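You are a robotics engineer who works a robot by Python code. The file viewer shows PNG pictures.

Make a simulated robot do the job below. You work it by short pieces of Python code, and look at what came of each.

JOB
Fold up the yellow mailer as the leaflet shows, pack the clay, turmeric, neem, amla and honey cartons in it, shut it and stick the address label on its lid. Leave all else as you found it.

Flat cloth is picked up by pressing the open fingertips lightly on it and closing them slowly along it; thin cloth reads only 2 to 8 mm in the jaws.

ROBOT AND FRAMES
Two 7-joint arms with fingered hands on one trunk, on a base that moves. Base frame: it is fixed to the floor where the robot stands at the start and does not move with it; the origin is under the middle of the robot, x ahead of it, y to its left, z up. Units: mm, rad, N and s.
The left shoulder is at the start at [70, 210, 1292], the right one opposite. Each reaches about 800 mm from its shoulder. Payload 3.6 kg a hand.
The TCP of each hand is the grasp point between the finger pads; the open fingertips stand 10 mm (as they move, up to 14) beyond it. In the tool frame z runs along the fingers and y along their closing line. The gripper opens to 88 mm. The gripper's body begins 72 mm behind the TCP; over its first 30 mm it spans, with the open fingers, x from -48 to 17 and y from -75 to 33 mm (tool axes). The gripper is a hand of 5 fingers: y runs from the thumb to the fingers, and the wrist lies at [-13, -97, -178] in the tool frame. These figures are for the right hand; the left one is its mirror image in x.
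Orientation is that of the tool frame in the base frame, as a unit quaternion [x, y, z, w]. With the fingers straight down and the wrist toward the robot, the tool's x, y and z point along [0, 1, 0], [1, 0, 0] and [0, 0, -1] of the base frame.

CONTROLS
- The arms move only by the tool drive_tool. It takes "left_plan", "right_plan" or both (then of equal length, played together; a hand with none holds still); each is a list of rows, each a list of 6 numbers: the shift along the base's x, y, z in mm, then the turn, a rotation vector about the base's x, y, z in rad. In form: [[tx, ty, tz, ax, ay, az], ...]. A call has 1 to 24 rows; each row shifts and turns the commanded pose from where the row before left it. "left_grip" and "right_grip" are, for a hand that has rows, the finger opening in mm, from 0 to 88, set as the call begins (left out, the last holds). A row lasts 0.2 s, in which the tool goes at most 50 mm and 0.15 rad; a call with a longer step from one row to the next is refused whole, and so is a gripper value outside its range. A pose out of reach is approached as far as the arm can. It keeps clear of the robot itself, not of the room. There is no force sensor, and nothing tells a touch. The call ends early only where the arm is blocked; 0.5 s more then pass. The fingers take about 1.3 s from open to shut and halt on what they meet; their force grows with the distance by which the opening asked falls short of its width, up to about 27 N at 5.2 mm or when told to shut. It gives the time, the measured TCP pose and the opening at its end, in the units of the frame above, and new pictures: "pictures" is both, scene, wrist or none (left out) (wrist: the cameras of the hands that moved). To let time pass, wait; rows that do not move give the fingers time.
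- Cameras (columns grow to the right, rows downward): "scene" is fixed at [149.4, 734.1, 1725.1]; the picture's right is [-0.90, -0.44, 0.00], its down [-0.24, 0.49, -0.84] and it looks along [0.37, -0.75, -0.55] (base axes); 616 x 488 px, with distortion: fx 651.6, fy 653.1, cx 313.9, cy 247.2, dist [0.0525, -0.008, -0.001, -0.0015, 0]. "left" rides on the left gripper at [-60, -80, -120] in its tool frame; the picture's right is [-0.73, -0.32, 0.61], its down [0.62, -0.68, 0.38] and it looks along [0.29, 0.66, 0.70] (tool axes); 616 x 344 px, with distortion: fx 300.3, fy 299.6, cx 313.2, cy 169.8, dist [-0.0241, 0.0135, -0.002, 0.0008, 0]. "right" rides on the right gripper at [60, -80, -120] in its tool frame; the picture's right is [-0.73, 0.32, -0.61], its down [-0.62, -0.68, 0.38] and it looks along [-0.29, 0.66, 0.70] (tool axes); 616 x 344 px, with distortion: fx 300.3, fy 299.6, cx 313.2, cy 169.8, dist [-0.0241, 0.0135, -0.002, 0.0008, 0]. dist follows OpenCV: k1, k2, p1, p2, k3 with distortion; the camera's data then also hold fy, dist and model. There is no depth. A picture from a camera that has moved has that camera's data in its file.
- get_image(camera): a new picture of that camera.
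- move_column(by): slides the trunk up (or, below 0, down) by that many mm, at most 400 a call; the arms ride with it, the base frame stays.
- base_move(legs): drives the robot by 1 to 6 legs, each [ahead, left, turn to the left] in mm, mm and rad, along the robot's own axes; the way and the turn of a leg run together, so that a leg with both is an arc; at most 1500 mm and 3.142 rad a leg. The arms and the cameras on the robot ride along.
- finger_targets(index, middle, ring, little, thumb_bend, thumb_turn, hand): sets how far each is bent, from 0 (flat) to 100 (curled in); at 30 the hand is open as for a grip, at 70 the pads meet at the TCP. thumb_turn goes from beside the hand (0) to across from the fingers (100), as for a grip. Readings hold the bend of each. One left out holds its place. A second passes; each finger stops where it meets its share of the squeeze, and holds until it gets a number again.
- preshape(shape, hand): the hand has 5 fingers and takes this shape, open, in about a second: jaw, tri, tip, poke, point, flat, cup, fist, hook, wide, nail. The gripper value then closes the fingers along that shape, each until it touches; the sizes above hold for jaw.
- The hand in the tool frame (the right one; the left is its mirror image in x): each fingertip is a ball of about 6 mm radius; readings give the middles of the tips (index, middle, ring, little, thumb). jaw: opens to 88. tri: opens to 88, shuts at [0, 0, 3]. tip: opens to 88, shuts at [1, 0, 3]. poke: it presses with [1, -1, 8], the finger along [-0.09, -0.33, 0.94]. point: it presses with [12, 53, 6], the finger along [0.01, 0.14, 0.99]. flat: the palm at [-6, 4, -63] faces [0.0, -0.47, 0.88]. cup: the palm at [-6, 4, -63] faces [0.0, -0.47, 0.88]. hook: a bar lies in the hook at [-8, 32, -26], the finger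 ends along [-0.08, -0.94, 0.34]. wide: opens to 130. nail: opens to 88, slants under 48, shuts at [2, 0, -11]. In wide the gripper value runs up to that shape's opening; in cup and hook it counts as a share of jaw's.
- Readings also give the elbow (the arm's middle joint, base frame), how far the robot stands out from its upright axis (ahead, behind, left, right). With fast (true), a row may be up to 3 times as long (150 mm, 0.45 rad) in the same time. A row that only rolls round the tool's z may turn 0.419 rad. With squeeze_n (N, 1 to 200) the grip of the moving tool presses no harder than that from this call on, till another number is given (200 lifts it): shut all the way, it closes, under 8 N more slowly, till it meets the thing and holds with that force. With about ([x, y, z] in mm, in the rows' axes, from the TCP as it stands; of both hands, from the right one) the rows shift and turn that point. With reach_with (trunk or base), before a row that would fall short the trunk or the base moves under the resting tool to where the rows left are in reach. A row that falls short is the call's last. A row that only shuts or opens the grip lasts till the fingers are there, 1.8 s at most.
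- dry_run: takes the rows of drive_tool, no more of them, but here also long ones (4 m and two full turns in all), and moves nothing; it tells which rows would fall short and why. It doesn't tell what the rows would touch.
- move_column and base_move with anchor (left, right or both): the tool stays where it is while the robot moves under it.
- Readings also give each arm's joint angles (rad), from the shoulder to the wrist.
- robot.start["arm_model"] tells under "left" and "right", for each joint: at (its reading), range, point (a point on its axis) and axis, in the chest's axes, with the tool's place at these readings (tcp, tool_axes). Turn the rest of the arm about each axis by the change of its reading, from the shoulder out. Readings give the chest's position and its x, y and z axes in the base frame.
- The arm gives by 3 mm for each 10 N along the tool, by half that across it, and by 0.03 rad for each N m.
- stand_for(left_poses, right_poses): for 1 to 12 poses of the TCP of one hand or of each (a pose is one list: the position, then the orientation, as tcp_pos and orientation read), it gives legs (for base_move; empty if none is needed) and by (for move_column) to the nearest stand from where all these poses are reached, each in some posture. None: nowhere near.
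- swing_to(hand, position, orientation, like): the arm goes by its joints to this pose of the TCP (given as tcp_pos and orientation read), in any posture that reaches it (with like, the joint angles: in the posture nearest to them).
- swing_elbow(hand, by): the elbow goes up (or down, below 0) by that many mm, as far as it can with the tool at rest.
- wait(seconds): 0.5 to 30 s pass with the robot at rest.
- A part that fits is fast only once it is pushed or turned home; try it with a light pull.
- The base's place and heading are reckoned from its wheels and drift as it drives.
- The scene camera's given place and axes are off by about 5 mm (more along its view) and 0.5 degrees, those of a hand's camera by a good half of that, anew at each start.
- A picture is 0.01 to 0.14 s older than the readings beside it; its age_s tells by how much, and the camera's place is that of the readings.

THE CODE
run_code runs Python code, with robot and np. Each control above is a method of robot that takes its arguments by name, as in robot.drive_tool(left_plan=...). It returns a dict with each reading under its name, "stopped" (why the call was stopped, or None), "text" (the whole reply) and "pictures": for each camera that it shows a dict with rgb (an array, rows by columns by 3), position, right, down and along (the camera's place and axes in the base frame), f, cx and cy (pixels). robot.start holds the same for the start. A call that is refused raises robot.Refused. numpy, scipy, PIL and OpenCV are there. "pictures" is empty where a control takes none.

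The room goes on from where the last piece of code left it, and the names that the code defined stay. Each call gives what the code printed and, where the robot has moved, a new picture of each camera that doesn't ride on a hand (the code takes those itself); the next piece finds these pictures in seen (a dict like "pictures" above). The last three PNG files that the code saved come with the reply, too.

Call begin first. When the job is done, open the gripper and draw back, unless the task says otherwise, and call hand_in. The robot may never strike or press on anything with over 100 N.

Request:
begin()

```text
The code runs in /workdir/runs/start0.
t: 0.0
left_tcp_pos: [563.8, -79.2, 1190.3]
left_orientation: [0.707, 0.707, 0.0, -0.002]
left_grip_width: 87.7
left_shape: jaw
left_bend: [30.0, 30.0, 30.0, 30.0, 30.0, 97.0]
left_fingertips: [[-4.5, 48.9, 1.7], [9.6, 49.8, 3.1], [22.8, 49.7, 0.1], [35.5, 47.5, -15.8], [0.5, -49.7, 1.0]]
left_joint angles: [1.829, 0.101, -1.653, 1.449, 1.197, -1.412, 1.395]
left_elbow: [369.4, 214.5, 1370.2]
right_tcp_pos: [307.4, -478.3, 1201.1]
right_orientation: [0.707, 0.707, 0.0, -0.002]
right_grip_width: 87.7
right_shape: jaw
right_bend: [30.0, 30.0, 30.0, 30.0, 30.0, 97.0]
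right_fingertips: [[5.7, 49.1, 2.2], [-8.6, 49.5, 3.6], [-23.1, 50.3, 0.5], [-36.0, 48.5, -15.7], [-0.7, -49.7, 0.5]]
right_joint angles: [-1.155, 1.045, 1.66, 2.199, 1.599, -1.412, 0.106]
right_elbow: [-47.9, -489.3, 1242.8]
trunk travel left (down, up): [-828.0, 112.0]
robot x, y, heading: [-2.7, 1.0, 0.0]
stands out: [627.0, 267.0, 274.0, 559.0]
chest position: [2.2, -2.8, 1292.5]
chest axes: [[1.0, 0.0, -0.0019], [0.0, 1.0, 0.0018], [0.0019, -0.0018, 1.0]]
at 0 s; pictures: scene
```

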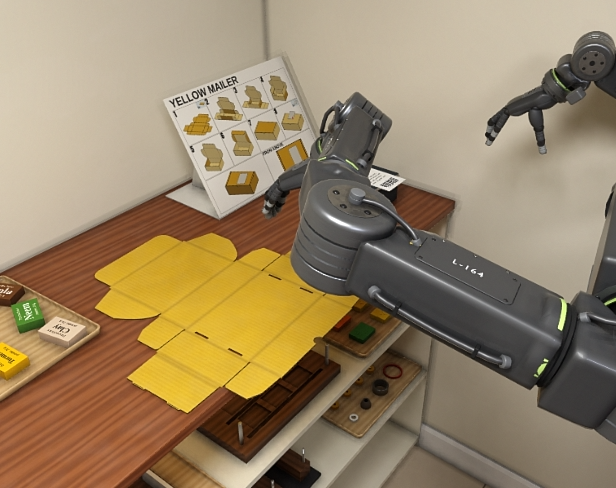

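```python
from PIL import Image
import cv2, json
print(robot.start.keys())
print(robot.start['arm_model'])
def save(p,name,scale=2):
    im=Image.fromarray(p['rgb'])
    if scale!=1: im=im.resize((im.width*scale,im.height*scale),Image.LANCZOS)
    im.save(name)
for c in ['scene','left','right']:
    r=robot.get_image(camera=c)
    print(r.keys())
    p=r['pictures'][c]
    print({k:v for k,v in p.items() if k!='rgb'})
    save(p,c+'.png')
```

```text
dict_keys(['stopped', 'text', 't', 'left_tcp_pos', 'left_orientation', 'left_grip_width', 'left_shape', 'left_bend', 'left_fingertips', 'left_joint angles', 'left_elbow', 'right_tcp_pos', 'right_orientation', 'right_grip_width', 'right_shape', 'right_bend', 'right_fingertips', 'right_joint angles', 'right_elbow', 'trunk travel left (down, up)', 'robot x, y, heading', 'stands out', 'chest position', 'chest axes', 'pictures', 'arm_model'])
{'left': {'at': [1.82928, 0.10036, -1.65265, 1.44827, 1.19764, -1.41145, 1.39504], 'range': [[-1.15192, 2.96706], [-0.40143, 2.56563], [-2.56563, 2.56563], [0.03491, 2.51327], [-2.86234, 2.86234], [-1.41372, 1.41372], [-3.00197, 3.00197]], 'point': [[67.5, 144.7, 0.0], [67.5, 212.7, -0.1], [156.0, 221.9, 23.4], [365.9, 214.7, 76.9], [415.1, 130.5, 82.7], [461.5, -61.9, 78.8], [494.7, -62.0, 34.9]], 'axis': [[0.0, -1.0, 0.0018], [-0.2575, 0.0018, 0.9663], [-0.9614, -0.1007, -0.256], [0.2487, 0.0795, -0.9653], [-0.2342, 0.972, 0.0197], [-0.7845, -0.177, -0.5943], [-0.6041, 0.0016, 0.7969]], 'slides': [False, False, False, False, False, False, False], 'tcp': [558.9, -74.9, -98.8], 'tool_axes': [[-0.0008, 1.0, -0.0026], [1.0, 0.0008, 0.0028], [0.0028, -0.0026, -1.0]]}, 'right': {'at': [-1.15611, 1.0451, 1.66033, 2.19981, 1.5989, -1.41249, 0.10577], 'range': [[-1.15192, 2.96706], [-0.40143, 2.56563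], [-2.56563, 2.56563], [0.03491, 2.51327], [-2.86234, 2.86234], [-1.41372, 1.41372], [-3.00197, 3.00197]], 'point': [[67.5, -140.0, 0.5], [67.5, -207.9, 0.7], [25.3, -287.5, -17.9], [-51.4, -487.9, -48.6], [32.5, -507.0, -2.4], [206.3, -486.0, 90.2], [239.6, -486.1, 46.3]], 'axis': [[0.0, -1.0, 0.0018], [-0.4047, 0.0017, 0.9145], [-0.4589, -0.8653, -0.2015], [-0.4738, 0.0465, 0.8794], [0.8777, 0.1056, 0.4674], [0.0844, -0.9942, 0.0661], [0.6041, -0.0017, -0.7969]], 'slides': [False, False, False, False, False, False, False], 'tcp': [303.7, -473.8, -87.4], 'tool_axes': [[-0.0002, 1.0, -0.0023], [1.0, 0.0002, 0.0028], [0.0028, -0.0023, -1.0]]}}
dict_keys(['stopped', 'text', 'taken', 'pictures'])
{'position': array([ 149.4,  734.1, 1725.1]), 'right': array([-0.8996, -0.4367,  0.    ]), 'down': array([-0.2383,  0.491 , -0.8379]), 'along': array([ 0.3659, -0.7538, -0.5458]), 'f': 651.6, 'cx': 313.9, 'cy': 247.2, 'fy': 653.1, 'dist': array([ 0.0525, -0.008 , -0.001 , -0.0015,  0.    ]), 'model': 'radial', 'age_s': 0.02}
dict_keys(['stopped', 'text', 'taken', 'pictures'])
{'position': array([ 483.7, -139.2, 1311.4]), 'right': array([-0.3243, -0.7248, -0.6079]), 'down': array([-0.6825,  0.6242, -0.3802]), 'along': array([ 0.655 ,  0.2916, -0.6972]), 'f': 300.3, 'cx': 313.2, 'cy': 169.8, 'fy': 299.6, 'dist': array([-0.0241,  0.0135, -0.002 ,  0.0008,  0.    ]), 'model': 'radial', 'age_s': 0.036}
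dict_keys(['stopped', 'text', 'taken', 'pictures'])
{'position': array([ 228.9, -419.8, 1323. ]), 'right': array([ 0.3227, -0.7266,  0.6064]), 'down': array([-0.6824, -0.6226, -0.3829]), 'along': array([ 0.6558, -0.2903, -0.6969]), 'f': 300.3, 'cx': 313.2, 'cy': 169.8, 'fy': 299.6, 'dist': array([-0.0241,  0.0135, -0.002 ,  0.0008,  0.    ]), 'model': 'radial', 'age_s': 0.045}
at 0 s; pictures: scene.png, left.png, right.png
```

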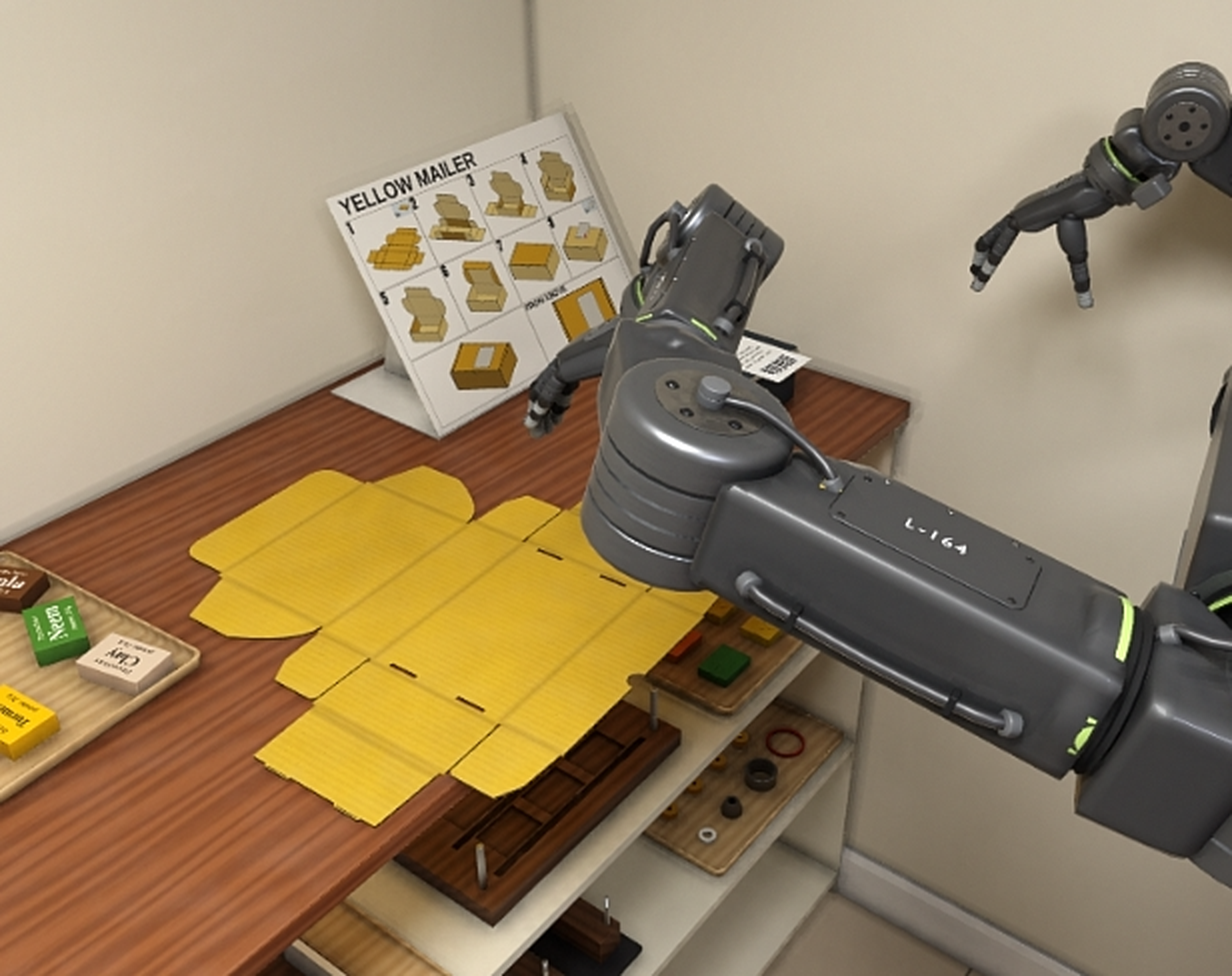

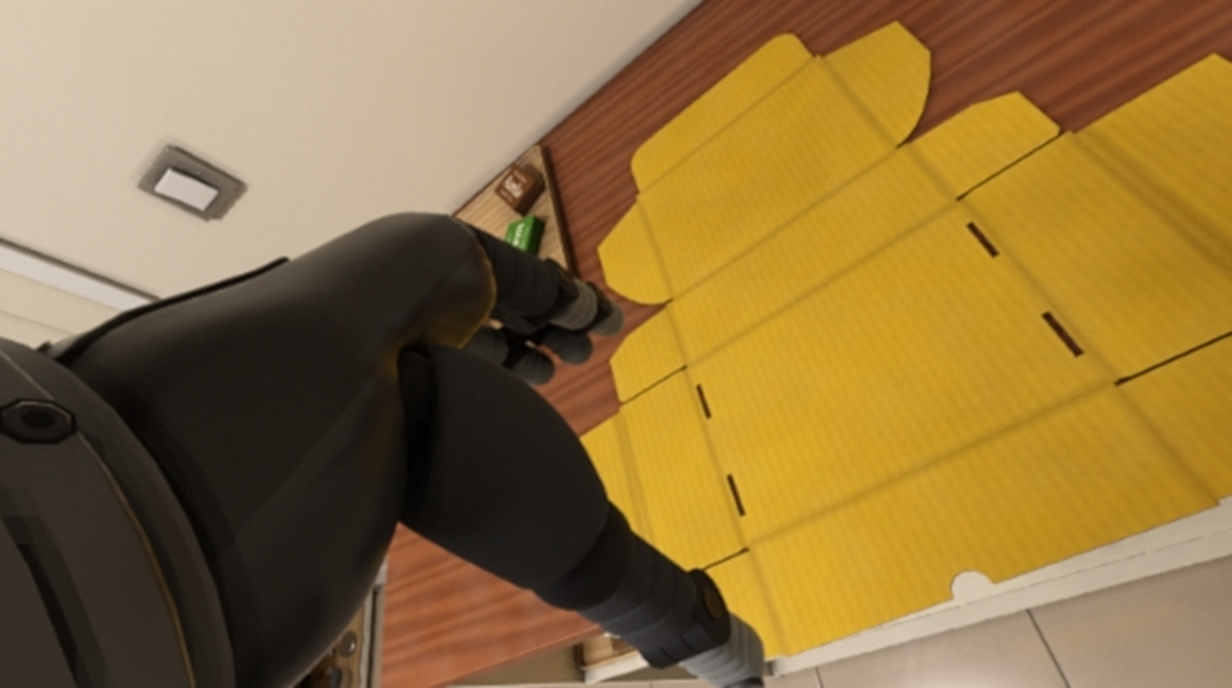

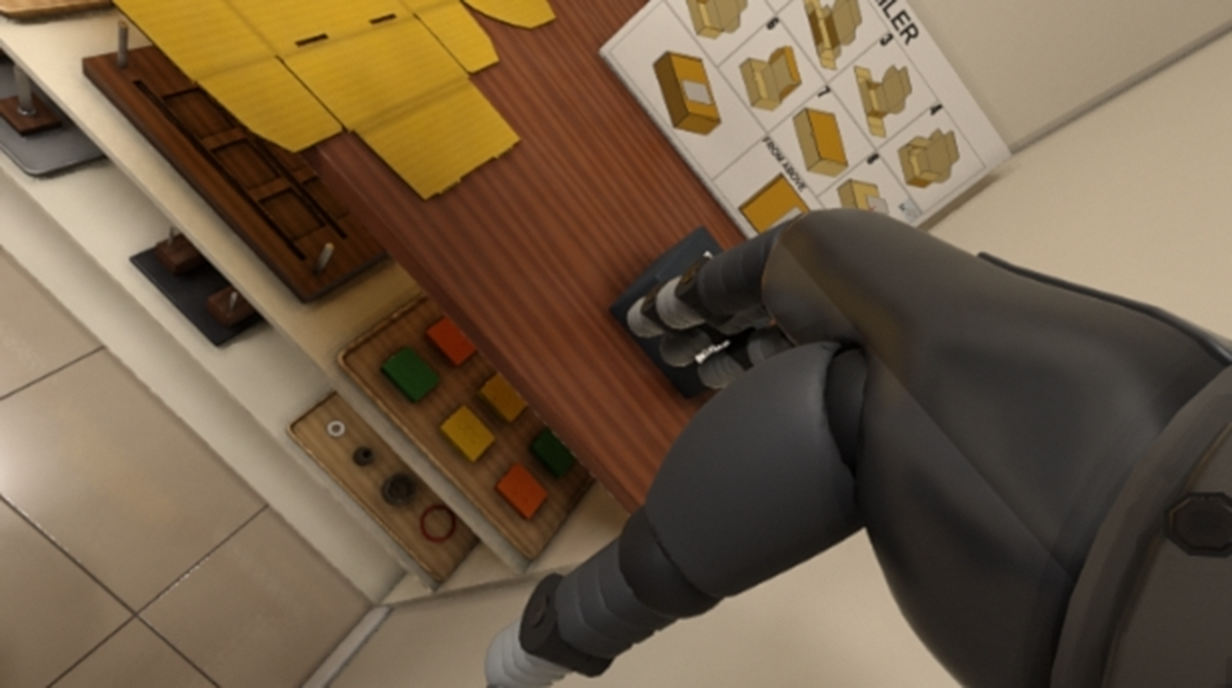

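```python
import time
from scipy.spatial.transform import Rotation as Rot
np.set_printoptions(precision=3,suppress=True,linewidth=160)
def K(p): return np.array([[p['f'],0,p['cx']],[0,p.get('fy',p['f']),p['cy']],[0,0,1.]])
def Rc(p):
    R=np.array([p['right'],p['down'],p['along']],float).T
    u,s,vt=np.linalg.svd(R); return u@vt
def ray(p,uv):
    n=cv2.undistortPoints(np.array([[uv]],float),K(p),np.array(p['dist'],float))[0,0]
    d=Rc(p)@np.array([n[0],n[1],1]); return np.array(p['position'],float),d/np.linalg.norm(d)
def onz(p,uv,z):
    o,d=ray(p,uv); return o+d*(z-o[2])/d[2]
def onplane(p,uv,pt,n):
    o,d=ray(p,uv); n=np.array(n,float); return o+d*((np.array(pt)-o)@n)/(d@n)
def proj(p,P):
    P=np.atleast_2d(np.array(P,float)); C=(P-np.array(p['position']))@Rc(p)
    x=C[:,0]/C[:,2]; y=C[:,1]/C[:,2]; k1,k2,p1,p2,k3=p['dist']; r2=x*x+y*y
    f=1+k1*r2+k2*r2*r2+k3*r2**3
    xd=x*f+2*p1*x*y+p2*(r2+2*x*x); yd=y*f+p1*(r2+2*y*y)+2*p2*x*y
    uv=np.stack([xd*p['f']+p['cx'],yd*p.get('fy',p['f'])+p['cy']],1)
    uv[(C[:,2]<=1)|(r2>3)]=-1e4
    return uv
def tri(*obs):
    A=np.zeros((3,3));b=np.zeros(3);rs=[]
    for p,uv in obs:
        o,d=ray(p,uv); M=np.eye(3)-np.outer(d,d); A+=M;b+=M@o; rs.append((o,M))
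    X=np.linalg.solve(A,b); return X,[round(float(np.linalg.norm(M@(X-o))),1) for o,M in rs]
def pic(c): return robot.get_image(camera=c)['pictures'][c]
S0,L0,R0=pic('scene'),pic('left'),pic('right')
h=lambda u,v:((u+.5)/2-.5,(v+.5)/2-.5)
print(tri((S0,h(550,554)),(L0,h(983,239)),(R0,h(383,19))))
print(tri((S0,h(613,580)),(L0,h(1062,333)),(R0,h(312,40))))
print(tri((S0,h(403,671)),(L0,h(703,401))))
print(tri((S0,h(470,703)),(L0,h(736,495))))
print(tri((S0,h(440,437)),(R0,h(601,48))))
```

```text
(array([ 710.282, -234.809,  923.361]), [1.0, 1.4, 0.5])
(array([ 630.068, -222.388,  923.717]), [1.0, 1.1, 0.1])
(array([745.243, -12.917, 921.746]), [0.5, 0.5])
(array([664.257,  -1.159, 923.131]), [1.1, 1.1])
(array([ 945.534, -385.921,  927.156]), [1.7, 1.7])
at 0 s; pictures: none, as the robot has not moved
```

```python
from PIL import ImageDraw
def ortho(p,z,xr=(450,1150),yr=(-750,550),s=1.0,grid=50,name=None):
    # picture up = +x, picture left = +y
    W=int((yr[1]-yr[0])*s);H=int((xr[1]-xr[0])*s)
    yy=yr[1]-np.arange(W)/s; xx=xr[1]-np.arange(H)/s
    X,Y=np.meshgrid(xx,yy,indexing='ij')
    uv=proj(p,np.stack([X.ravel(),Y.ravel(),np.full(X.size,z)],1)).astype(np.float32)
    im=cv2.remap(p['rgb'],uv[:,0].reshape(H,W),uv[:,1].reshape(H,W),cv2.INTER_CUBIC)
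    im=Image.fromarray(im); d=ImageDraw.Draw(im,'RGBA')
    if grid:
        for x in range(int(np.ceil(xr[0]/grid))*grid,int(xr[1])+1,grid):
            v=(xr[1]-x)*s; d.line([(0,v),(W,v)],fill=(0,255,255,70)); d.text((2,v),str(x),fill=(0,255,255,255))
        for y in range(int(np.ceil(yr[0]/grid))*grid,int(yr[1])+1,grid):
            u=(yr[1]-y)*s; d.line([(u,0),(u,H)],fill=(0,255,255,70)); d.text((u+2,2),str(y),fill=(0,255,255,255))
    if name: im.save(name)
    return im
ortho(S0,923,xr=(400,1200),yr=(-850,550),name='a.png')
ortho(L0,923,xr=(450,1050),yr=(-450,250),s=1.6,name='b.png')
ortho(R0,923,xr=(400,1200),yr=(-850,50),s=1.2,name='c.png')
```

```text
at 0 s; pictures: a.png, b.png, c.png
```

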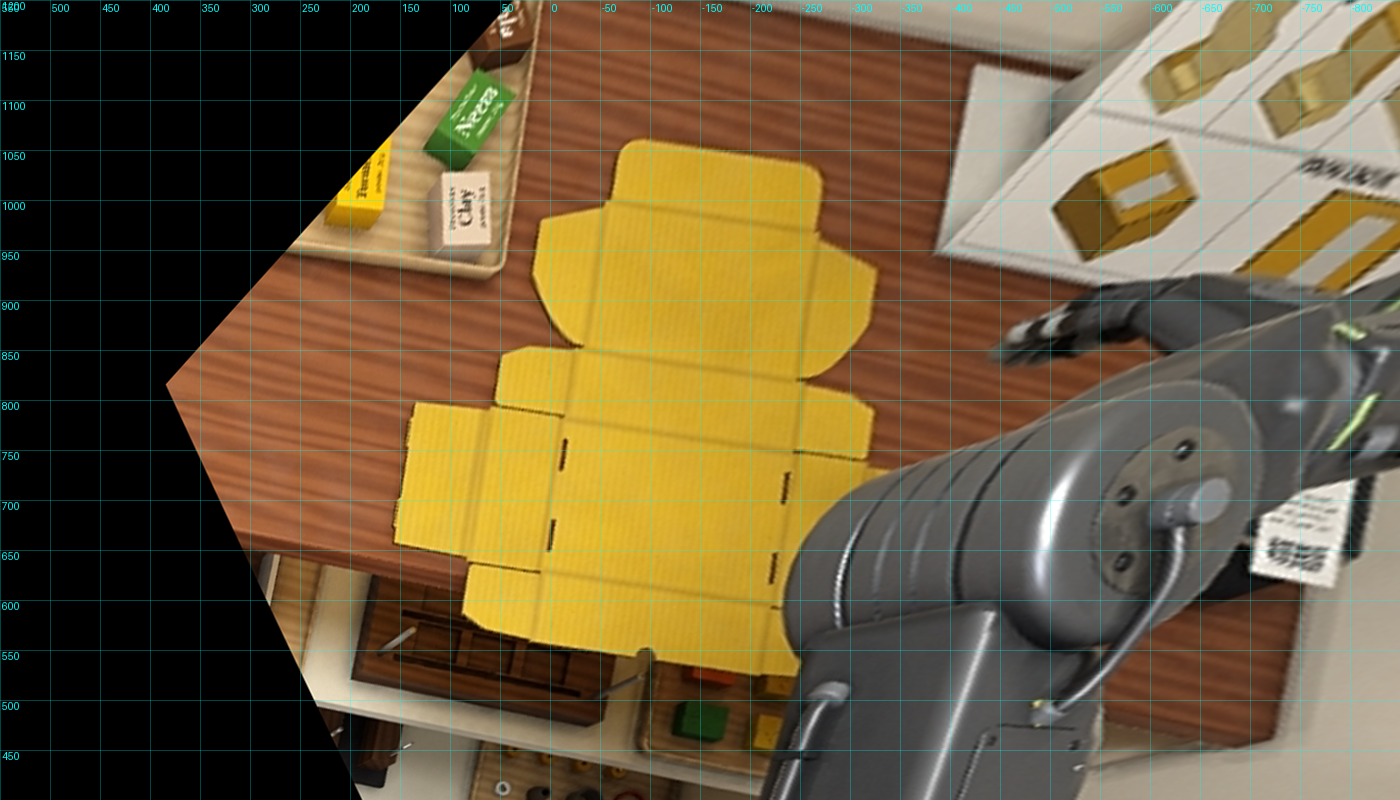

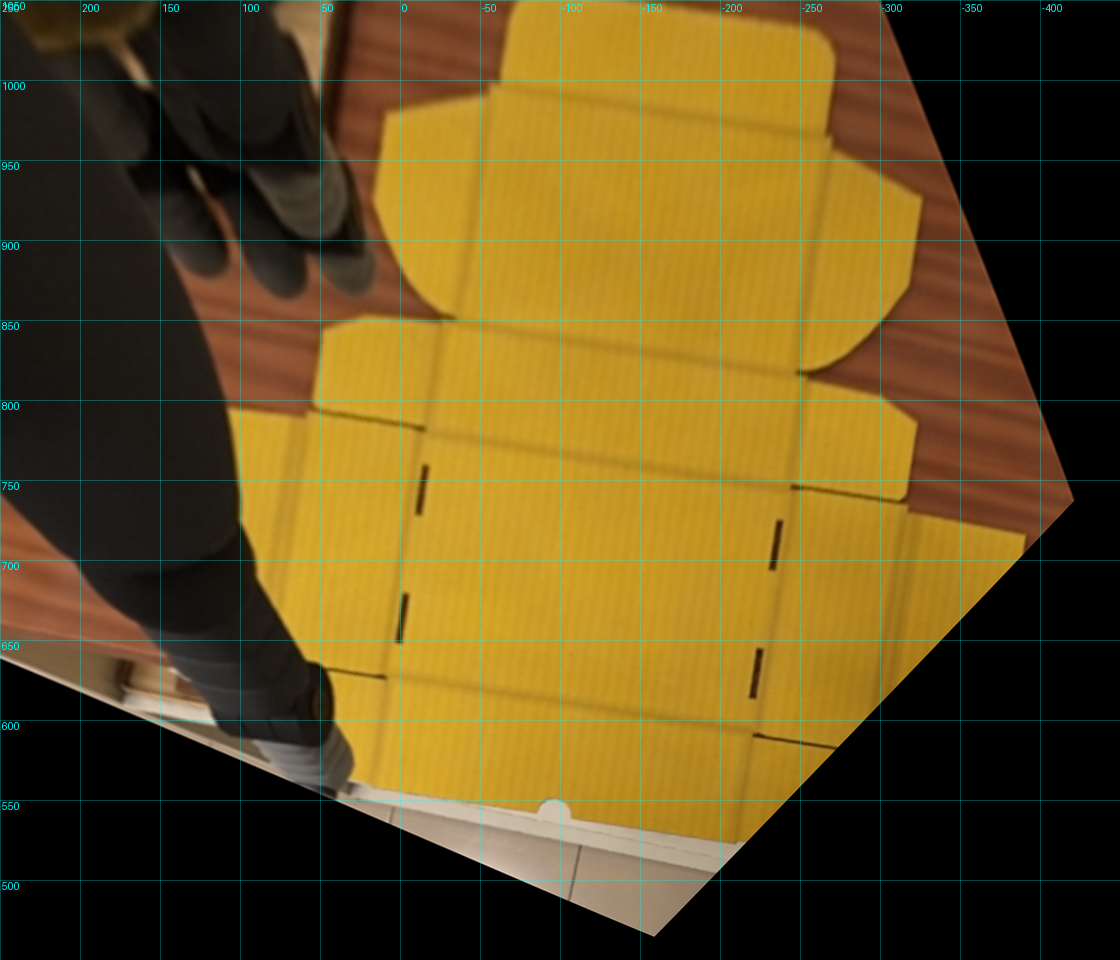

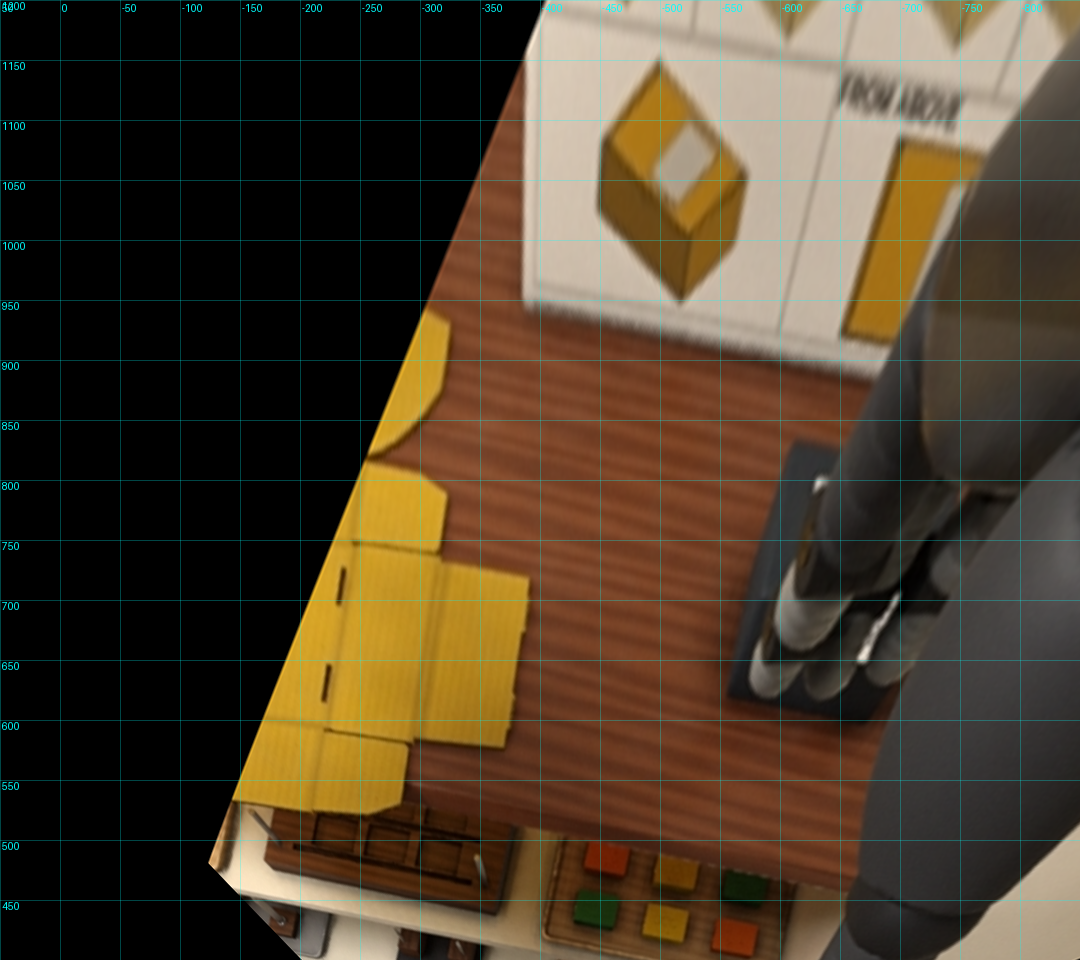

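```python
st=dict(robot.start)
def upd(r,quiet=False):
    global st
    st.update({k:v for k,v in r.items() if k not in('pictures',)})
    if r.get('stopped'): print('STOPPED:',r['stopped'])
    return r
def pose(hd): return np.array(st[hd+'_tcp_pos'],float),Rot.from_quat(st[hd+'_orientation']).as_matrix()
AM=robot.start['arm_model']
def fk(hd,q,chest=None,full=False):
    m=AM[hd]; R=np.eye(3); t=np.zeros(3); pts=[];axs=[]
    for i in range(7):
        a=np.array(m['axis'][i]);a=a/np.linalg.norm(a); p=np.array(m['point'][i])
        pts.append(R@p+t); axs.append(R@a)
        Ri=Rot.from_rotvec(a*(q[i]-m['at'][i])).as_matrix()
        t=t+R@(p-Ri@p); R=R@Ri
    P=R@np.array(m['tcp'])+t; Rt=R@np.array(m['tool_axes']).T
    if chest is None: chest=(np.array(st['chest position']),np.array(st['chest axes']).T)
    c,Rch=chest
    if full: return Rch@P+c,Rch@Rt,np.array(pts)@Rch.T+c,np.array(axs)@Rch.T
    return Rch@P+c,Rch@Rt
for hd in['left','right']:
    print(fk(hd,st[hd+'_joint angles'],full=True)); 
def crop(p,box,scale,name):
    im=Image.fromarray(p['rgb']).crop(box); im=im.resize((int(im.width*scale),int(im.height*scale)),Image.LANCZOS); im.save(name)
crop(S0,(155,45,335,225),6,'a.png')
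crop(R0,(290,0,520,130),5,'b.png')
```

```text
(array([ 560.967,  -77.126, 1192.279]), array([[-0.001,  1.   ,  0.001],
       [ 1.   ,  0.001,  0.   ],
       [ 0.   ,  0.001, -1.   ]]), array([[  69.7  ,  141.9  , 1292.632],
       [  69.7  ,  209.9  , 1292.655],
       [ 158.245,  219.116, 1315.977],
       [ 368.269,  211.96 , 1368.997],
       [ 417.482,  127.747, 1374.504],
       [ 463.874,  -64.644, 1370.084],
       [ 496.997,  -64.613, 1326.126]]), array([[ 0.   , -1.   ,  0.   ],
       [-0.255,  0.   ,  0.967],
       [-0.962, -0.101, -0.254],
       [ 0.247,  0.082, -0.966],
       [-0.234,  0.972,  0.022],
       [-0.785, -0.176, -0.593],
       [-0.603, -0.001,  0.798]]))
(array([ 305.898, -476.632, 1203.882]), array([[ 0.001,  1.   ,  0.002],
       [ 1.   , -0.001,  0.   ],
       [ 0.   ,  0.002, -1.   ]]), array([[  69.701, -142.801, 1292.62 ],
       [  69.701, -210.701, 1292.698],
       [  27.479, -290.263, 1273.984],
       [ -49.258, -490.6  , 1242.968],
       [  34.676, -509.872, 1289.035],
       [ 208.587, -489.22 , 1381.504],
       [ 241.863, -489.232, 1337.585]]), array([[ 0.   , -1.   ,  0.   ],
       [-0.404,  0.   ,  0.915],
       [-0.459, -0.865, -0.203],
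       [-0.473,  0.045,  0.88 ],
       [ 0.878,  0.104,  0.467],
       [ 0.084, -0.994,  0.064],
       [ 0.604, -0.   , -0.797]]))
at 0 s; pictures: a.png, b.png
```

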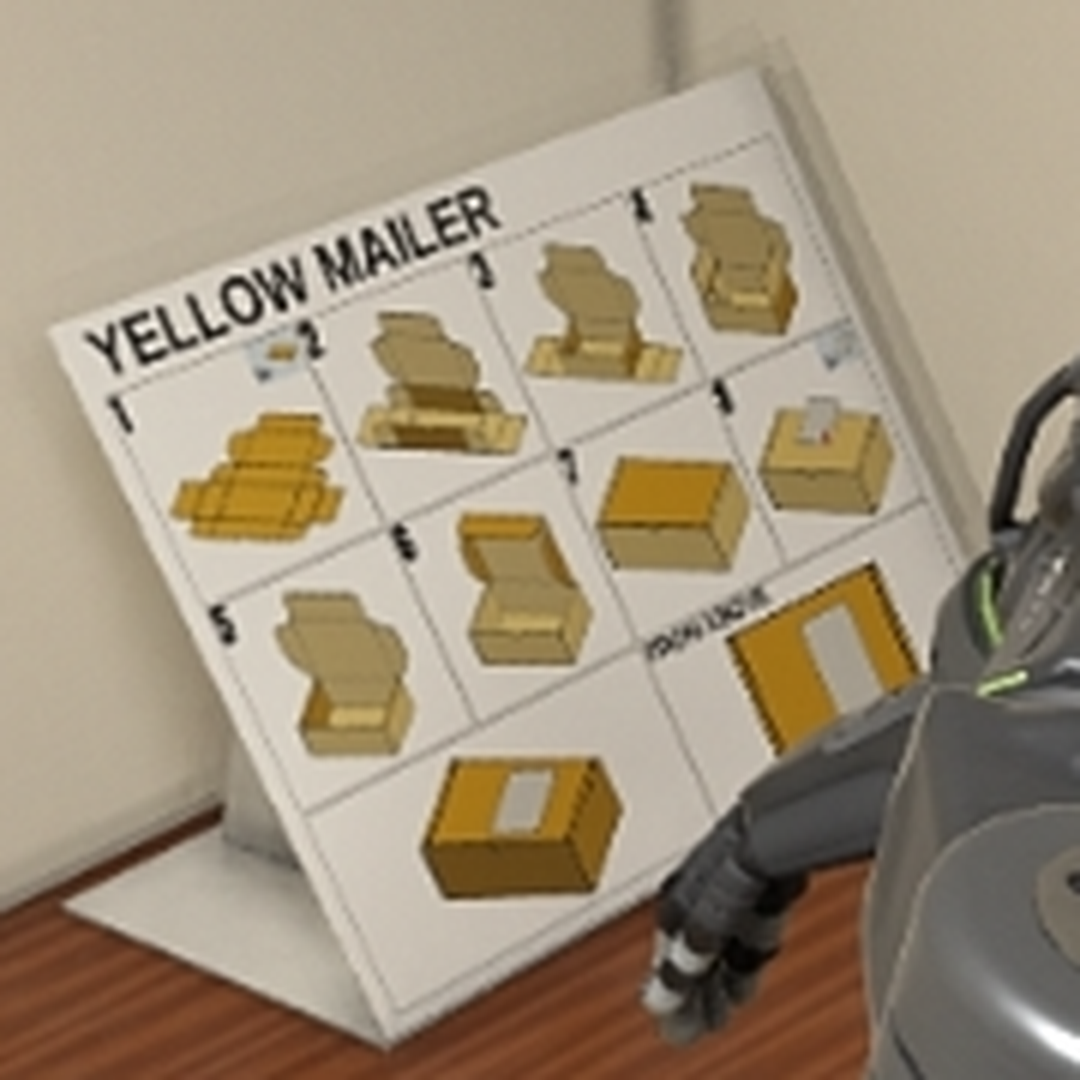

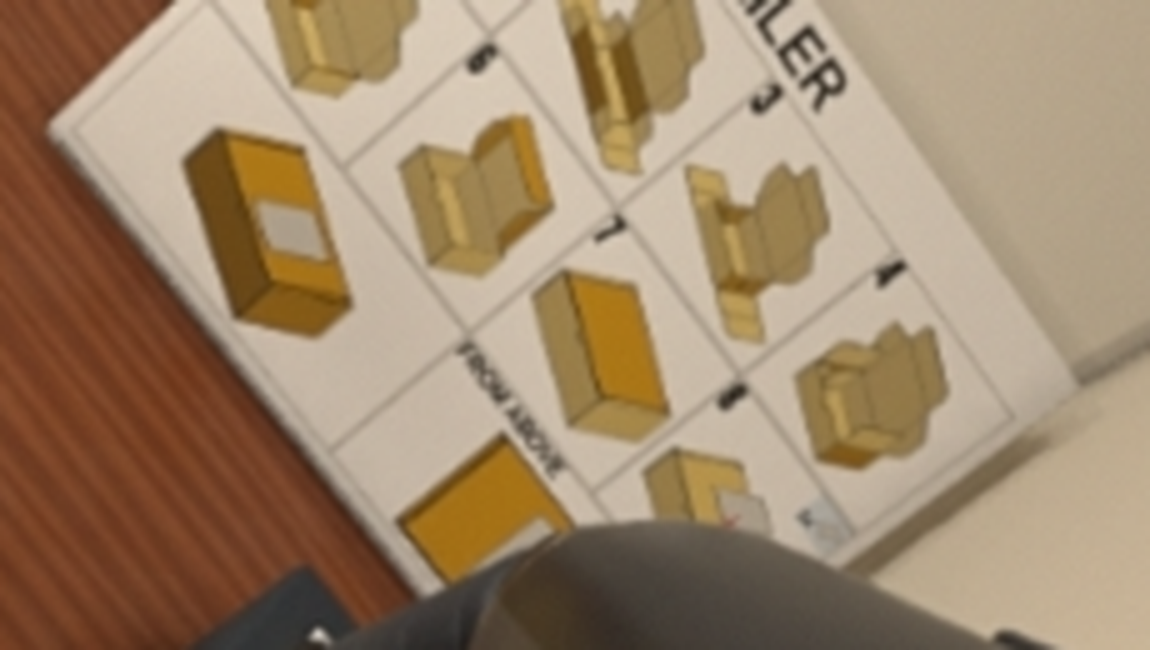

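```python
UR,e=tri((S0,(280.5,56)),(R0,(505.5,76.5)));print(UR,e)
LL=np.array([945.5,-386,925.])
def rows_to(P0,R0_,P1,R1,step=40,astep=0.12,n=None):
    d=np.array(P1,float)-P0; rv=Rot.from_matrix(R1@R0_.T).as_rotvec()
    if n is None: n=max(1,int(np.ceil(max(np.linalg.norm(d)/step,np.linalg.norm(rv)/astep))))
    return [list(map(float,np.r_[d/n,rv/n]))]*n
def Rax(z,y):
    z=np.array(z,float);z/=np.linalg.norm(z);y=np.array(y,float);y-=z*(y@z);y/=np.linalg.norm(y)
    return np.array([np.cross(y,z),y,z]).T
def RV(v,deg):
    v=np.array(v,float);return Rot.from_rotvec(v/np.linalg.norm(v)*np.radians(deg)).as_matrix()
RD=Rax([0,0,-1],[1,0,0])
CAM={'right':(np.array([60,-80,-120.]),np.array([[-0.73,0.32,-0.61],[-0.62,-0.68,0.38],[-0.29,0.66,0.70]]).T),
     'left':(np.array([-60,-80,-120.]),np.array([[-0.73,-0.32,0.61],[0.62,-0.68,0.38],[0.29,0.66,0.70]]).T)}
P,R=pose('right')
R1=RV([0,1,0],-25)@RD
print(robot.dry_run(right_plan=rows_to(P,R,[720,-600,1230],R1,n=8))['text'])
```

```text
[1008.212 -827.522 1187.095] [0.9, 0.9]
right hand would fall short: row 8 (row 8: joint 1, 5 at its end (1 is at the shoulder); short by 50.0 mm and 0.052 rad; no clear posture reaches the last pose from here; it does with the base 71.0 mm ahead and -71.0 to the left; with reach_with the robot looks for a place from which the rows are in reach)
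right fingertips at the last pose, as now bent (base frame): [[765.0, -594.0, 1250.0], [766.0, -608.0, 1250.0], [765.0, -622.0, 1253.0], [756.0, -635.0, 1266.0], [675.0, -599.0, 1209.0]]
at 0 s; pictures: scene
```

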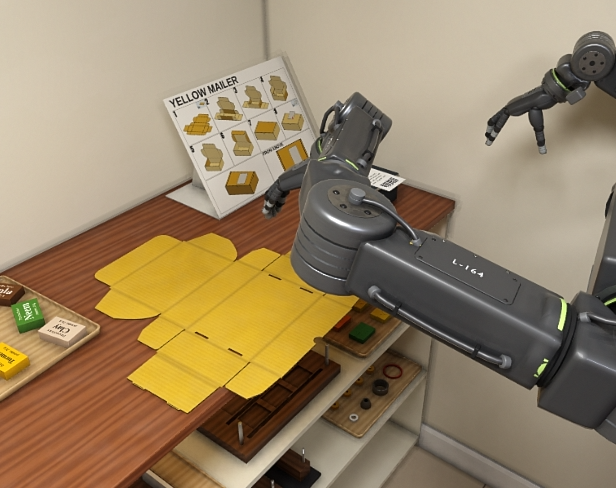

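```python
from scipy.optimize import least_squares
LO=np.array([r[0] for r in AM['left']['range']]);HI=np.array([r[1] for r in AM['left']['range']])
def chest_at(x,y,th,z): return (np.array([x,y,z],float),Rot.from_rotvec([0,0,th]).as_matrix())
def ik(hd,P,R,q0=None,chest=None,w=0.02,marg=0.03):
    if q0 is None:q0=st[hd+'_joint angles']
    q0=np.clip(np.array(q0,float),LO+marg+1e-3,HI-marg-1e-3)
    def f(q):
        p,r=fk(hd,q,chest); return np.r_[(p-P)/100,Rot.from_matrix(r@R.T).as_rotvec()*2,w*(q-q0)]
    s=least_squares(f,q0,bounds=(LO+marg,HI-marg),max_nfev=60)
    e=f(s.x); return s.x,np.linalg.norm(e[:3])*100,np.linalg.norm(e[3:6])/2
def ikall(hd,P,R,chest=None,n=14,seed=0):
    rng=np.random.default_rng(seed);out=[]
    for i in range(n):
        q,e1,e2=ik(hd,np.array(P,float),R,LO+(HI-LO)*rng.uniform(.15,.85,7),chest,w=0.004)
        if e1<2 and e2<.02:
            out.append((float(np.min(np.minimum(q-LO,HI-q))),q,fk(hd,q,chest,True)[2][3]))
    return sorted(out,key=lambda a:-a[0])
ch=chest_at(180,-40,-0.15,1292)
t0=time.time()
for hd,P,R in [('right',[780,-600,1200],RV([0,1,0],-25)@RD),('right',[690,-250,930],RD),('left',[690,0,930],RD)]:
    print(hd,P)
    for m,q,e in ikall(hd,P,R,ch): print('  ',round(m,2),q,e.round())
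print(time.time()-t0)
```

```text
right [780, -600, 1200]
   0.51 [ 1.077  0.961 -0.555  1.119  1.301 -0.901 -0.288] [ 355. -522. 1226.]
   0.36 [1.99  0.147 2.18  1.119 2.053 1.053 1.436] [ 483. -365. 1400.]
   0.27 [ 0.964  0.717 -0.045  1.119 -2.188  1.143  2.72 ] [ 391. -485. 1185.]
   0.26 [ 0.969  0.757 -0.115  1.119 -2.134  1.108  2.746] [ 384. -492. 1190.]
   0.25 [ 0.964  0.692 -0.002  1.119  0.919 -1.164 -0.44 ] [ 395. -481. 1182.]
   0.2 [ 1.826  0.064  1.894  1.119 -0.841 -1.211 -1.586] [ 502. -347. 1361.]
   0.19 [-0.957  2.184  0.547  1.119 -0.286  0.317  2.308] [ 346. -520. 1382.]
   0.15 [ 1.64   1.12  -1.588  1.119 -1.31   0.563  2.856] [ 334. -540. 1304.]
   0.09 [ 1.01   0.47   0.347  1.119  0.609 -1.328 -0.62 ] [ 433. -438. 1173.]
   0.03 [ 2.161  0.978 -2.536  1.119 -0.396  0.326  2.383] [ 344. -523. 1377.]
right [690, -250, 930]
   0.47 [ 1.282  0.732 -1.796  1.787  0.588 -0.943  1.313] [ 421. -473. 1217.]
   0.34 [ 1.595  0.616 -2.223  1.787  0.602 -0.783  1.621] [ 453. -452. 1282.]
   0.32 [ 1.608  0.607 -2.243  1.787  0.601 -0.775  1.638] [ 455. -450. 1285.]
   0.31 [ 1.335  0.721 -1.865  1.788 -2.548  0.92  -1.784] [ 426. -471. 1227.]
   0.24 [ 0.928  0.73  -1.333  1.787 -2.618  1.09  -2.103] [ 389. -468. 1151.]
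   0.23 [ 0.705  0.659 -1.03   1.787  0.456 -1.181  0.849] [ 367. -449. 1107.]
   0.17 [ 0.557  0.567 -0.815  1.787  0.389 -1.246  0.694] [ 352. -425. 1074.]
   0.13 [ 0.603  0.601 -0.885  1.787 -2.729  1.225 -2.394] [ 357. -434. 1085.]
   0.08 [ 0.384  0.371 -0.522  1.787  0.262 -1.33   0.436] [ 332. -373. 1033.]
left [690, 0, 930]
   0.16 [ 1.328  0.635 -1.894  1.91  -2.614  1.258 -1.384] [ 553.  280. 1220.]
   0.15 [ 1.324  0.636 -1.889  1.91   0.527 -1.261  1.754] [ 553.  280. 1219.]
   0.13 [ 1.262  0.65  -1.813  1.91   0.506 -1.287  1.705] [ 547.  284. 1206.]
   0.03 [ 0.999  0.667 -1.492  1.91   0.408 -1.384  1.503] [ 520.  292. 1154.]
   0.03 [ 0.998  0.667 -1.492  1.91  -2.734  1.384 -1.639] [ 520.  292. 1154.]
   0.03 [ 0.098 -0.371 -0.043  1.91  -0.44  -1.356  0.053] [ 318.   40. 1011.]
   0.03 [ 0.999  0.667 -1.492  1.91   0.408 -1.384  1.503] [ 520.  292. 1154.]
   0.03 [ 0.999  0.667 -1.492  1.91   0.408 -1.384  1.503] [ 520.  292. 1154.]
5.616022825241089
at 0 s; pictures: none, as the robot has not moved
```

```python
print(onz(S0,h(840,893),0),onz(S0,h(1000,972),0),onz(S0,h(908,402),922),onz(S0,h(810,358),922))
print('table front',onz(S0,h(908,402),922),onz(S0,h(455,778),922),onz(S0,h(222,974),922))
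def drive(hd,rows,grip=None,**kw):
    r=None
    for i in range(0,len(rows),24):
        a={hd+'_plan':rows[i:i+24]}
        if grip is not None and i==0:a[hd+'_grip']=grip
        r=upd(robot.drive_tool(**a,**kw))
        if r.get('stopped'):break
    return r
def goto(hd,P,R=None,step=40,astep=0.12,grip=None,n=None,**kw):
    P0,R0_=pose(hd)
    if R is None:R=R0_
    r=drive(hd,rows_to(P0,R0_,P,R,step,astep,n),grip,**kw)
    P1,R1=pose(hd); e=P1-np.array(P); a=np.linalg.norm(Rot.from_matrix(R1@R.T).as_rotvec())
    if np.linalg.norm(e)>3 or a>0.03: print(hd,'off by',e.round(1),round(a,3))
    return r
def swing(hd,P,R,like=None):
    a=dict(hand=hd,position=list(map(float,P)),orientation=list(map(float,Rot.from_matrix(R).as_quat())))
    if like is not None:a['like']=list(map(float,like))
    return upd(robot.swing_to(**a))
r=goto('left',[540,150,1170],RV([0,1,0],-15)@RV([0,0,1],-20)@RD);print(r['text'])
Rr=RV([0,1,0],-15)@RV([0,0,1],20)@RD
for m,q,e in ikall('right',[520,-300,1170],Rr): print('  ',round(m,2),q,e.round())
```

```text
[ 468.624 -722.529    0.   ] [ 200.3   -686.884    0.   ] [ 463.26  -722.554  922.   ] [ 614.918 -784.018  922.   ]
table front [ 463.26  -722.554  922.   ] [628.443  82.361 922.   ] [675.228 317.09  922.   ]
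left off by [-2.1  2.2  1.4] 0.006
t: 2.8
left_tcp_pos: [537.9, 152.2, 1171.4]
left_orientation: [0.811, 0.57, 0.106, 0.077]
left_grip_width: 87.7
left_shape: jaw
left_bend: [30.0, 30.0, 30.0, 30.0, 30.0, 97.0]
left_fingertips: [[-4.5, 48.9, 1.7], [9.6, 49.8, 3.1], [22.8, 49.7, 0.1], [35.5, 47.5, -15.8], [0.5, -49.7, 1.0]]
left_joint angles: [2.018, 0.949, -1.99, 2.143, 0.916, -0.909, 1.119]
left_elbow: [254.4, 441.9, 1367.6]
right_tcp_pos: [307.4, -477.8, 1201.2]
right_orientation: [0.707, 0.707, 0.0, -0.002]
right_grip_width: 87.7
right_shape: jaw
right_bend: [30.0, 30.0, 30.0, 30.0, 30.0, 97.0]
right_fingertips: [[5.7, 49.1, 2.2], [-8.6, 49.5, 3.6], [-23.1, 50.3, 0.5], [-36.0, 48.5, -15.7], [-0.7, -49.7, 0.5]]
right_joint angles: [-1.155, 1.051, 1.663, 2.192, 1.602, -1.417, 0.105]
right_elbow: [-47.6, -490.9, 1239.8]
left joints allow a turn about the tool's z of: [2.269, -2.269]
trunk travel left (down, up): [-828.0, 112.0]
robot x, y, heading: [-2.7, 1.0, 0.0]
stands out: [600.0, 267.0, 514.0, 559.0]
chest position: [1.4, -0.6, 1290.7]
chest axes: [[1.0, 0.0, -0.0014], [0.0, 1.0, 0.0007], [0.0014, -0.0007, 1.0]]
   0.42 [ 0.89   1.335 -0.714  2.092  1.146 -0.994  0.38 ] [ 153. -502. 1252.]
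   0.35 [ 0.72   1.27  -0.5    2.092  1.124 -1.068  0.339] [ 157. -497. 1230.]
   0.26 [ 0.979  1.356 -0.818  2.093 -1.988  0.967 -2.746] [ 152. -504. 1260.]
   0.25 [-0.32   2.313  0.006  2.093 -2.294  0.172 -1.884] [ 162. -434. 1479.]
   0.14 [ 0.593  1.167 -0.309  2.093 -2.055  1.173 -2.86 ] [ 164. -487. 1200.]
   0.11 [-0.327  2.452 -0.077  2.092 -0.06  -0.108  2.251] [ 172. -405. 1505.]
   0.08 [ 2.472 -0.215  2.485  2.092  1.993  0.986  0.847] [ 275. -160. 1515.]
   0.03 [ 2.323 -0.371  2.308  2.093 -1.082 -1.185 -2.186] [ 297. -117. 1477.]
   0.03 [ 0.501  0.938 -0.081  2.092  0.995 -1.384  0.152] [ 183. -455. 1145.]
   0.03 [ 2.513 -0.161  2.536  2.093 -1.165 -0.921 -2.33 ] [ 268. -175. 1524.]
at 3 s; pictures: scene
```

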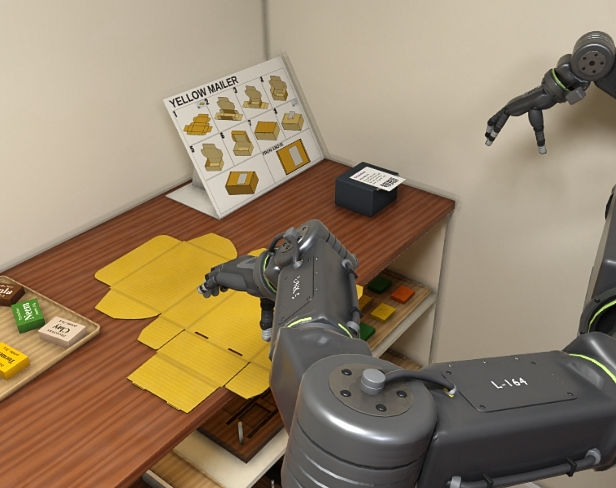

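```python
q1,e1,e2=ik('right',np.array([520,-300,1170.]),Rr,[1.0,1.35,-.85,2.09,1.15,-.95,.4]);print(q1,e1,e2)
q0=np.array(st['right_joint angles'])
for a in np.linspace(0,1,6):
    p,r,pts,_=fk('right',q0+(q1-q0)*a,full=True);print(p.round(),pts[3].round(),pts[5].round())
r=swing('right',[520,-300,1170],Rr,q1);print(r['text'])
```

```text
[ 1.004  1.361 -0.847  2.092  1.156 -0.96   0.398] 0.00022974520841045508 1.471722677314002e-06
[ 306. -475. 1204.] [ -49. -489. 1242.] [ 209. -488. 1382.]
[ 370. -429. 1172.] [   4. -496. 1200.] [ 261. -473. 1337.]
[ 429. -371. 1163.] [  62. -499. 1187.] [ 315. -435. 1319.]
[ 472. -321. 1166.] [ 111. -500. 1200.] [ 356. -390. 1317.]
[ 501. -296. 1169.] [ 142. -501. 1229.] [ 379. -357. 1320.]
[ 520. -300. 1170.] [ 151. -504. 1262.] [ 390. -345. 1319.]
t: 6.8
left_tcp_pos: [537.9, 152.5, 1171.4]
left_orientation: [0.811, 0.57, 0.106, 0.077]
left_grip_width: 87.7
left_shape: jaw
left_bend: [30.0, 30.0, 30.0, 30.0, 30.0, 97.0]
left_fingertips: [[-4.5, 48.9, 1.7], [9.6, 49.8, 3.1], [22.8, 49.7, 0.1], [35.5, 47.5, -15.8], [0.5, -49.7, 1.0]]
left_joint angles: [2.012, 0.951, -1.991, 2.149, 0.906, -0.909, 1.126]
left_elbow: [256.8, 443.3, 1370.6]
right_tcp_pos: [520.3, -299.9, 1170.1]
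right_orientation: [0.568, 0.813, 0.076, 0.104]
right_grip_width: 87.7
right_shape: jaw
right_bend: [30.0, 30.0, 30.0, 30.0, 30.0, 97.0]
right_fingertips: [[5.7, 49.1, 2.2], [-8.6, 49.5, 3.6], [-23.1, 50.3, 0.5], [-36.0, 48.5, -15.7], [-0.7, -49.7, 0.5]]
right_joint angles: [0.974, 1.365, -0.817, 2.108, 1.152, -0.962, 0.407]
right_elbow: [150.1, -505.9, 1261.4]
trunk travel left (down, up): [-828.0, 112.0]
robot x, y, heading: [-2.7, 1.0, 0.0]
stands out: [600.0, 267.0, 514.0, 578.0]
chest position: [2.4, -0.1, 1292.3]
chest axes: [[1.0, 0.0, -0.0023], [0.0, 1.0, 0.0005], [0.0023, -0.0005, 1.0]]
at 7 s; pictures: scene
```

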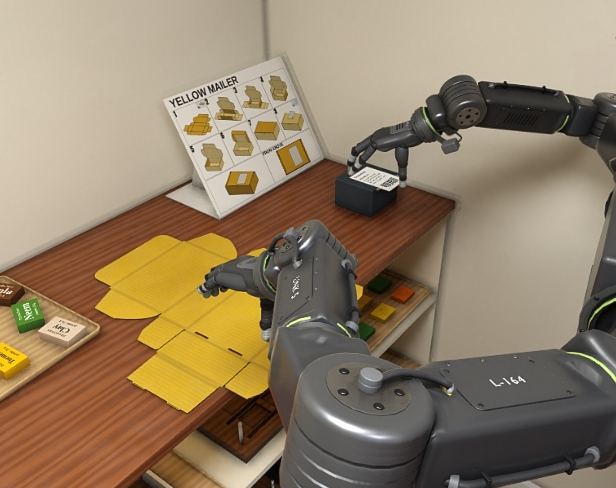

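```python
r=upd(robot.base_move(legs=[[170,-35,-0.15]]));print(r['text'])
P,R=pose('right')
R1=RV([0,0,1],0)@RV([0,1,0],-25)@RD
print(robot.dry_run(right_plan=rows_to(P,R,[790,-560,1200],R1,n=8))['text'])
```

```text
t: 9.2
left_tcp_pos: [719.5, 21.9, 1171.4]
left_orientation: [0.852, 0.507, 0.1, 0.086]
left_grip_width: 87.7
left_shape: jaw
left_bend: [30.0, 30.0, 30.0, 30.0, 30.0, 97.0]
left_fingertips: [[-4.5, 48.9, 1.7], [9.6, 49.8, 3.1], [22.8, 49.7, 0.1], [35.5, 47.5, -15.8], [0.5, -49.7, 1.0]]
left_joint angles: [2.014, 0.953, -1.991, 2.149, 0.906, -0.909, 1.126]
left_elbow: [487.8, 355.3, 1364.9]
right_tcp_pos: [633.8, -422.2, 1170.0]
right_orientation: [0.628, 0.767, 0.067, 0.111]
right_grip_width: 87.7
right_shape: jaw
right_bend: [30.0, 30.0, 30.0, 30.0, 30.0, 97.0]
right_fingertips: [[5.7, 49.1, 2.2], [-8.6, 49.5, 3.6], [-23.1, 50.3, 0.5], [-36.0, 48.5, -15.7], [-0.7, -49.7, 0.5]]
right_joint angles: [0.974, 1.365, -0.817, 2.11, 1.15, -0.963, 0.407]
right_elbow: [239.1, -570.3, 1262.2]
trunk travel left (down, up): [-829.0, 111.0]
robot x, y, heading: [159.7, -46.6, -0.152]
stands out: [599.0, 267.0, 515.0, 578.0]
chest position: [166.9, -47.5, 1293.1]
chest axes: [[0.9886, -0.1504, -0.0015], [0.1504, 0.9886, 0.0003], [0.0015, -0.0005, 1.0]]
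every row is in reach
right fingertips at the last pose, as now bent (base frame): [[836.0, -555.0, 1219.0], [837.0, -569.0, 1219.0], [836.0, -583.0, 1221.0], [827.0, -596.0, 1235.0], [745.0, -560.0, 1178.0]]
at 9 s; pictures: scene
```

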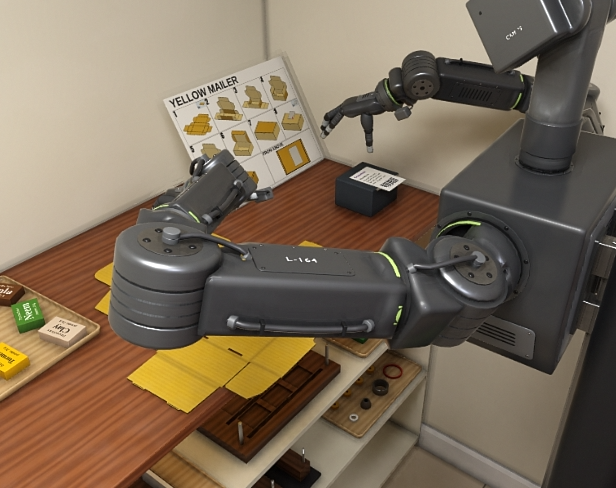

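```python
upd(robot.preshape(shape='fist',hand='right'))
R1=RV([0,0,1],-15)@RV([0,1,0],-10)@RD
goto('right',[830,-560,1140],R1)
R1p=pic('right');save(R1p,'a.png')
L1p=pic('left');save(L1p,'b.png')
print(st['right_joint angles'],st['right_elbow'])
```

```text
[1.302, 0.689, -0.86, 0.857, 0.937, -1.005, 0.154] [421.7, -482.5, 1240.9]
at 13 s; pictures: scene, a.png, b.png
```

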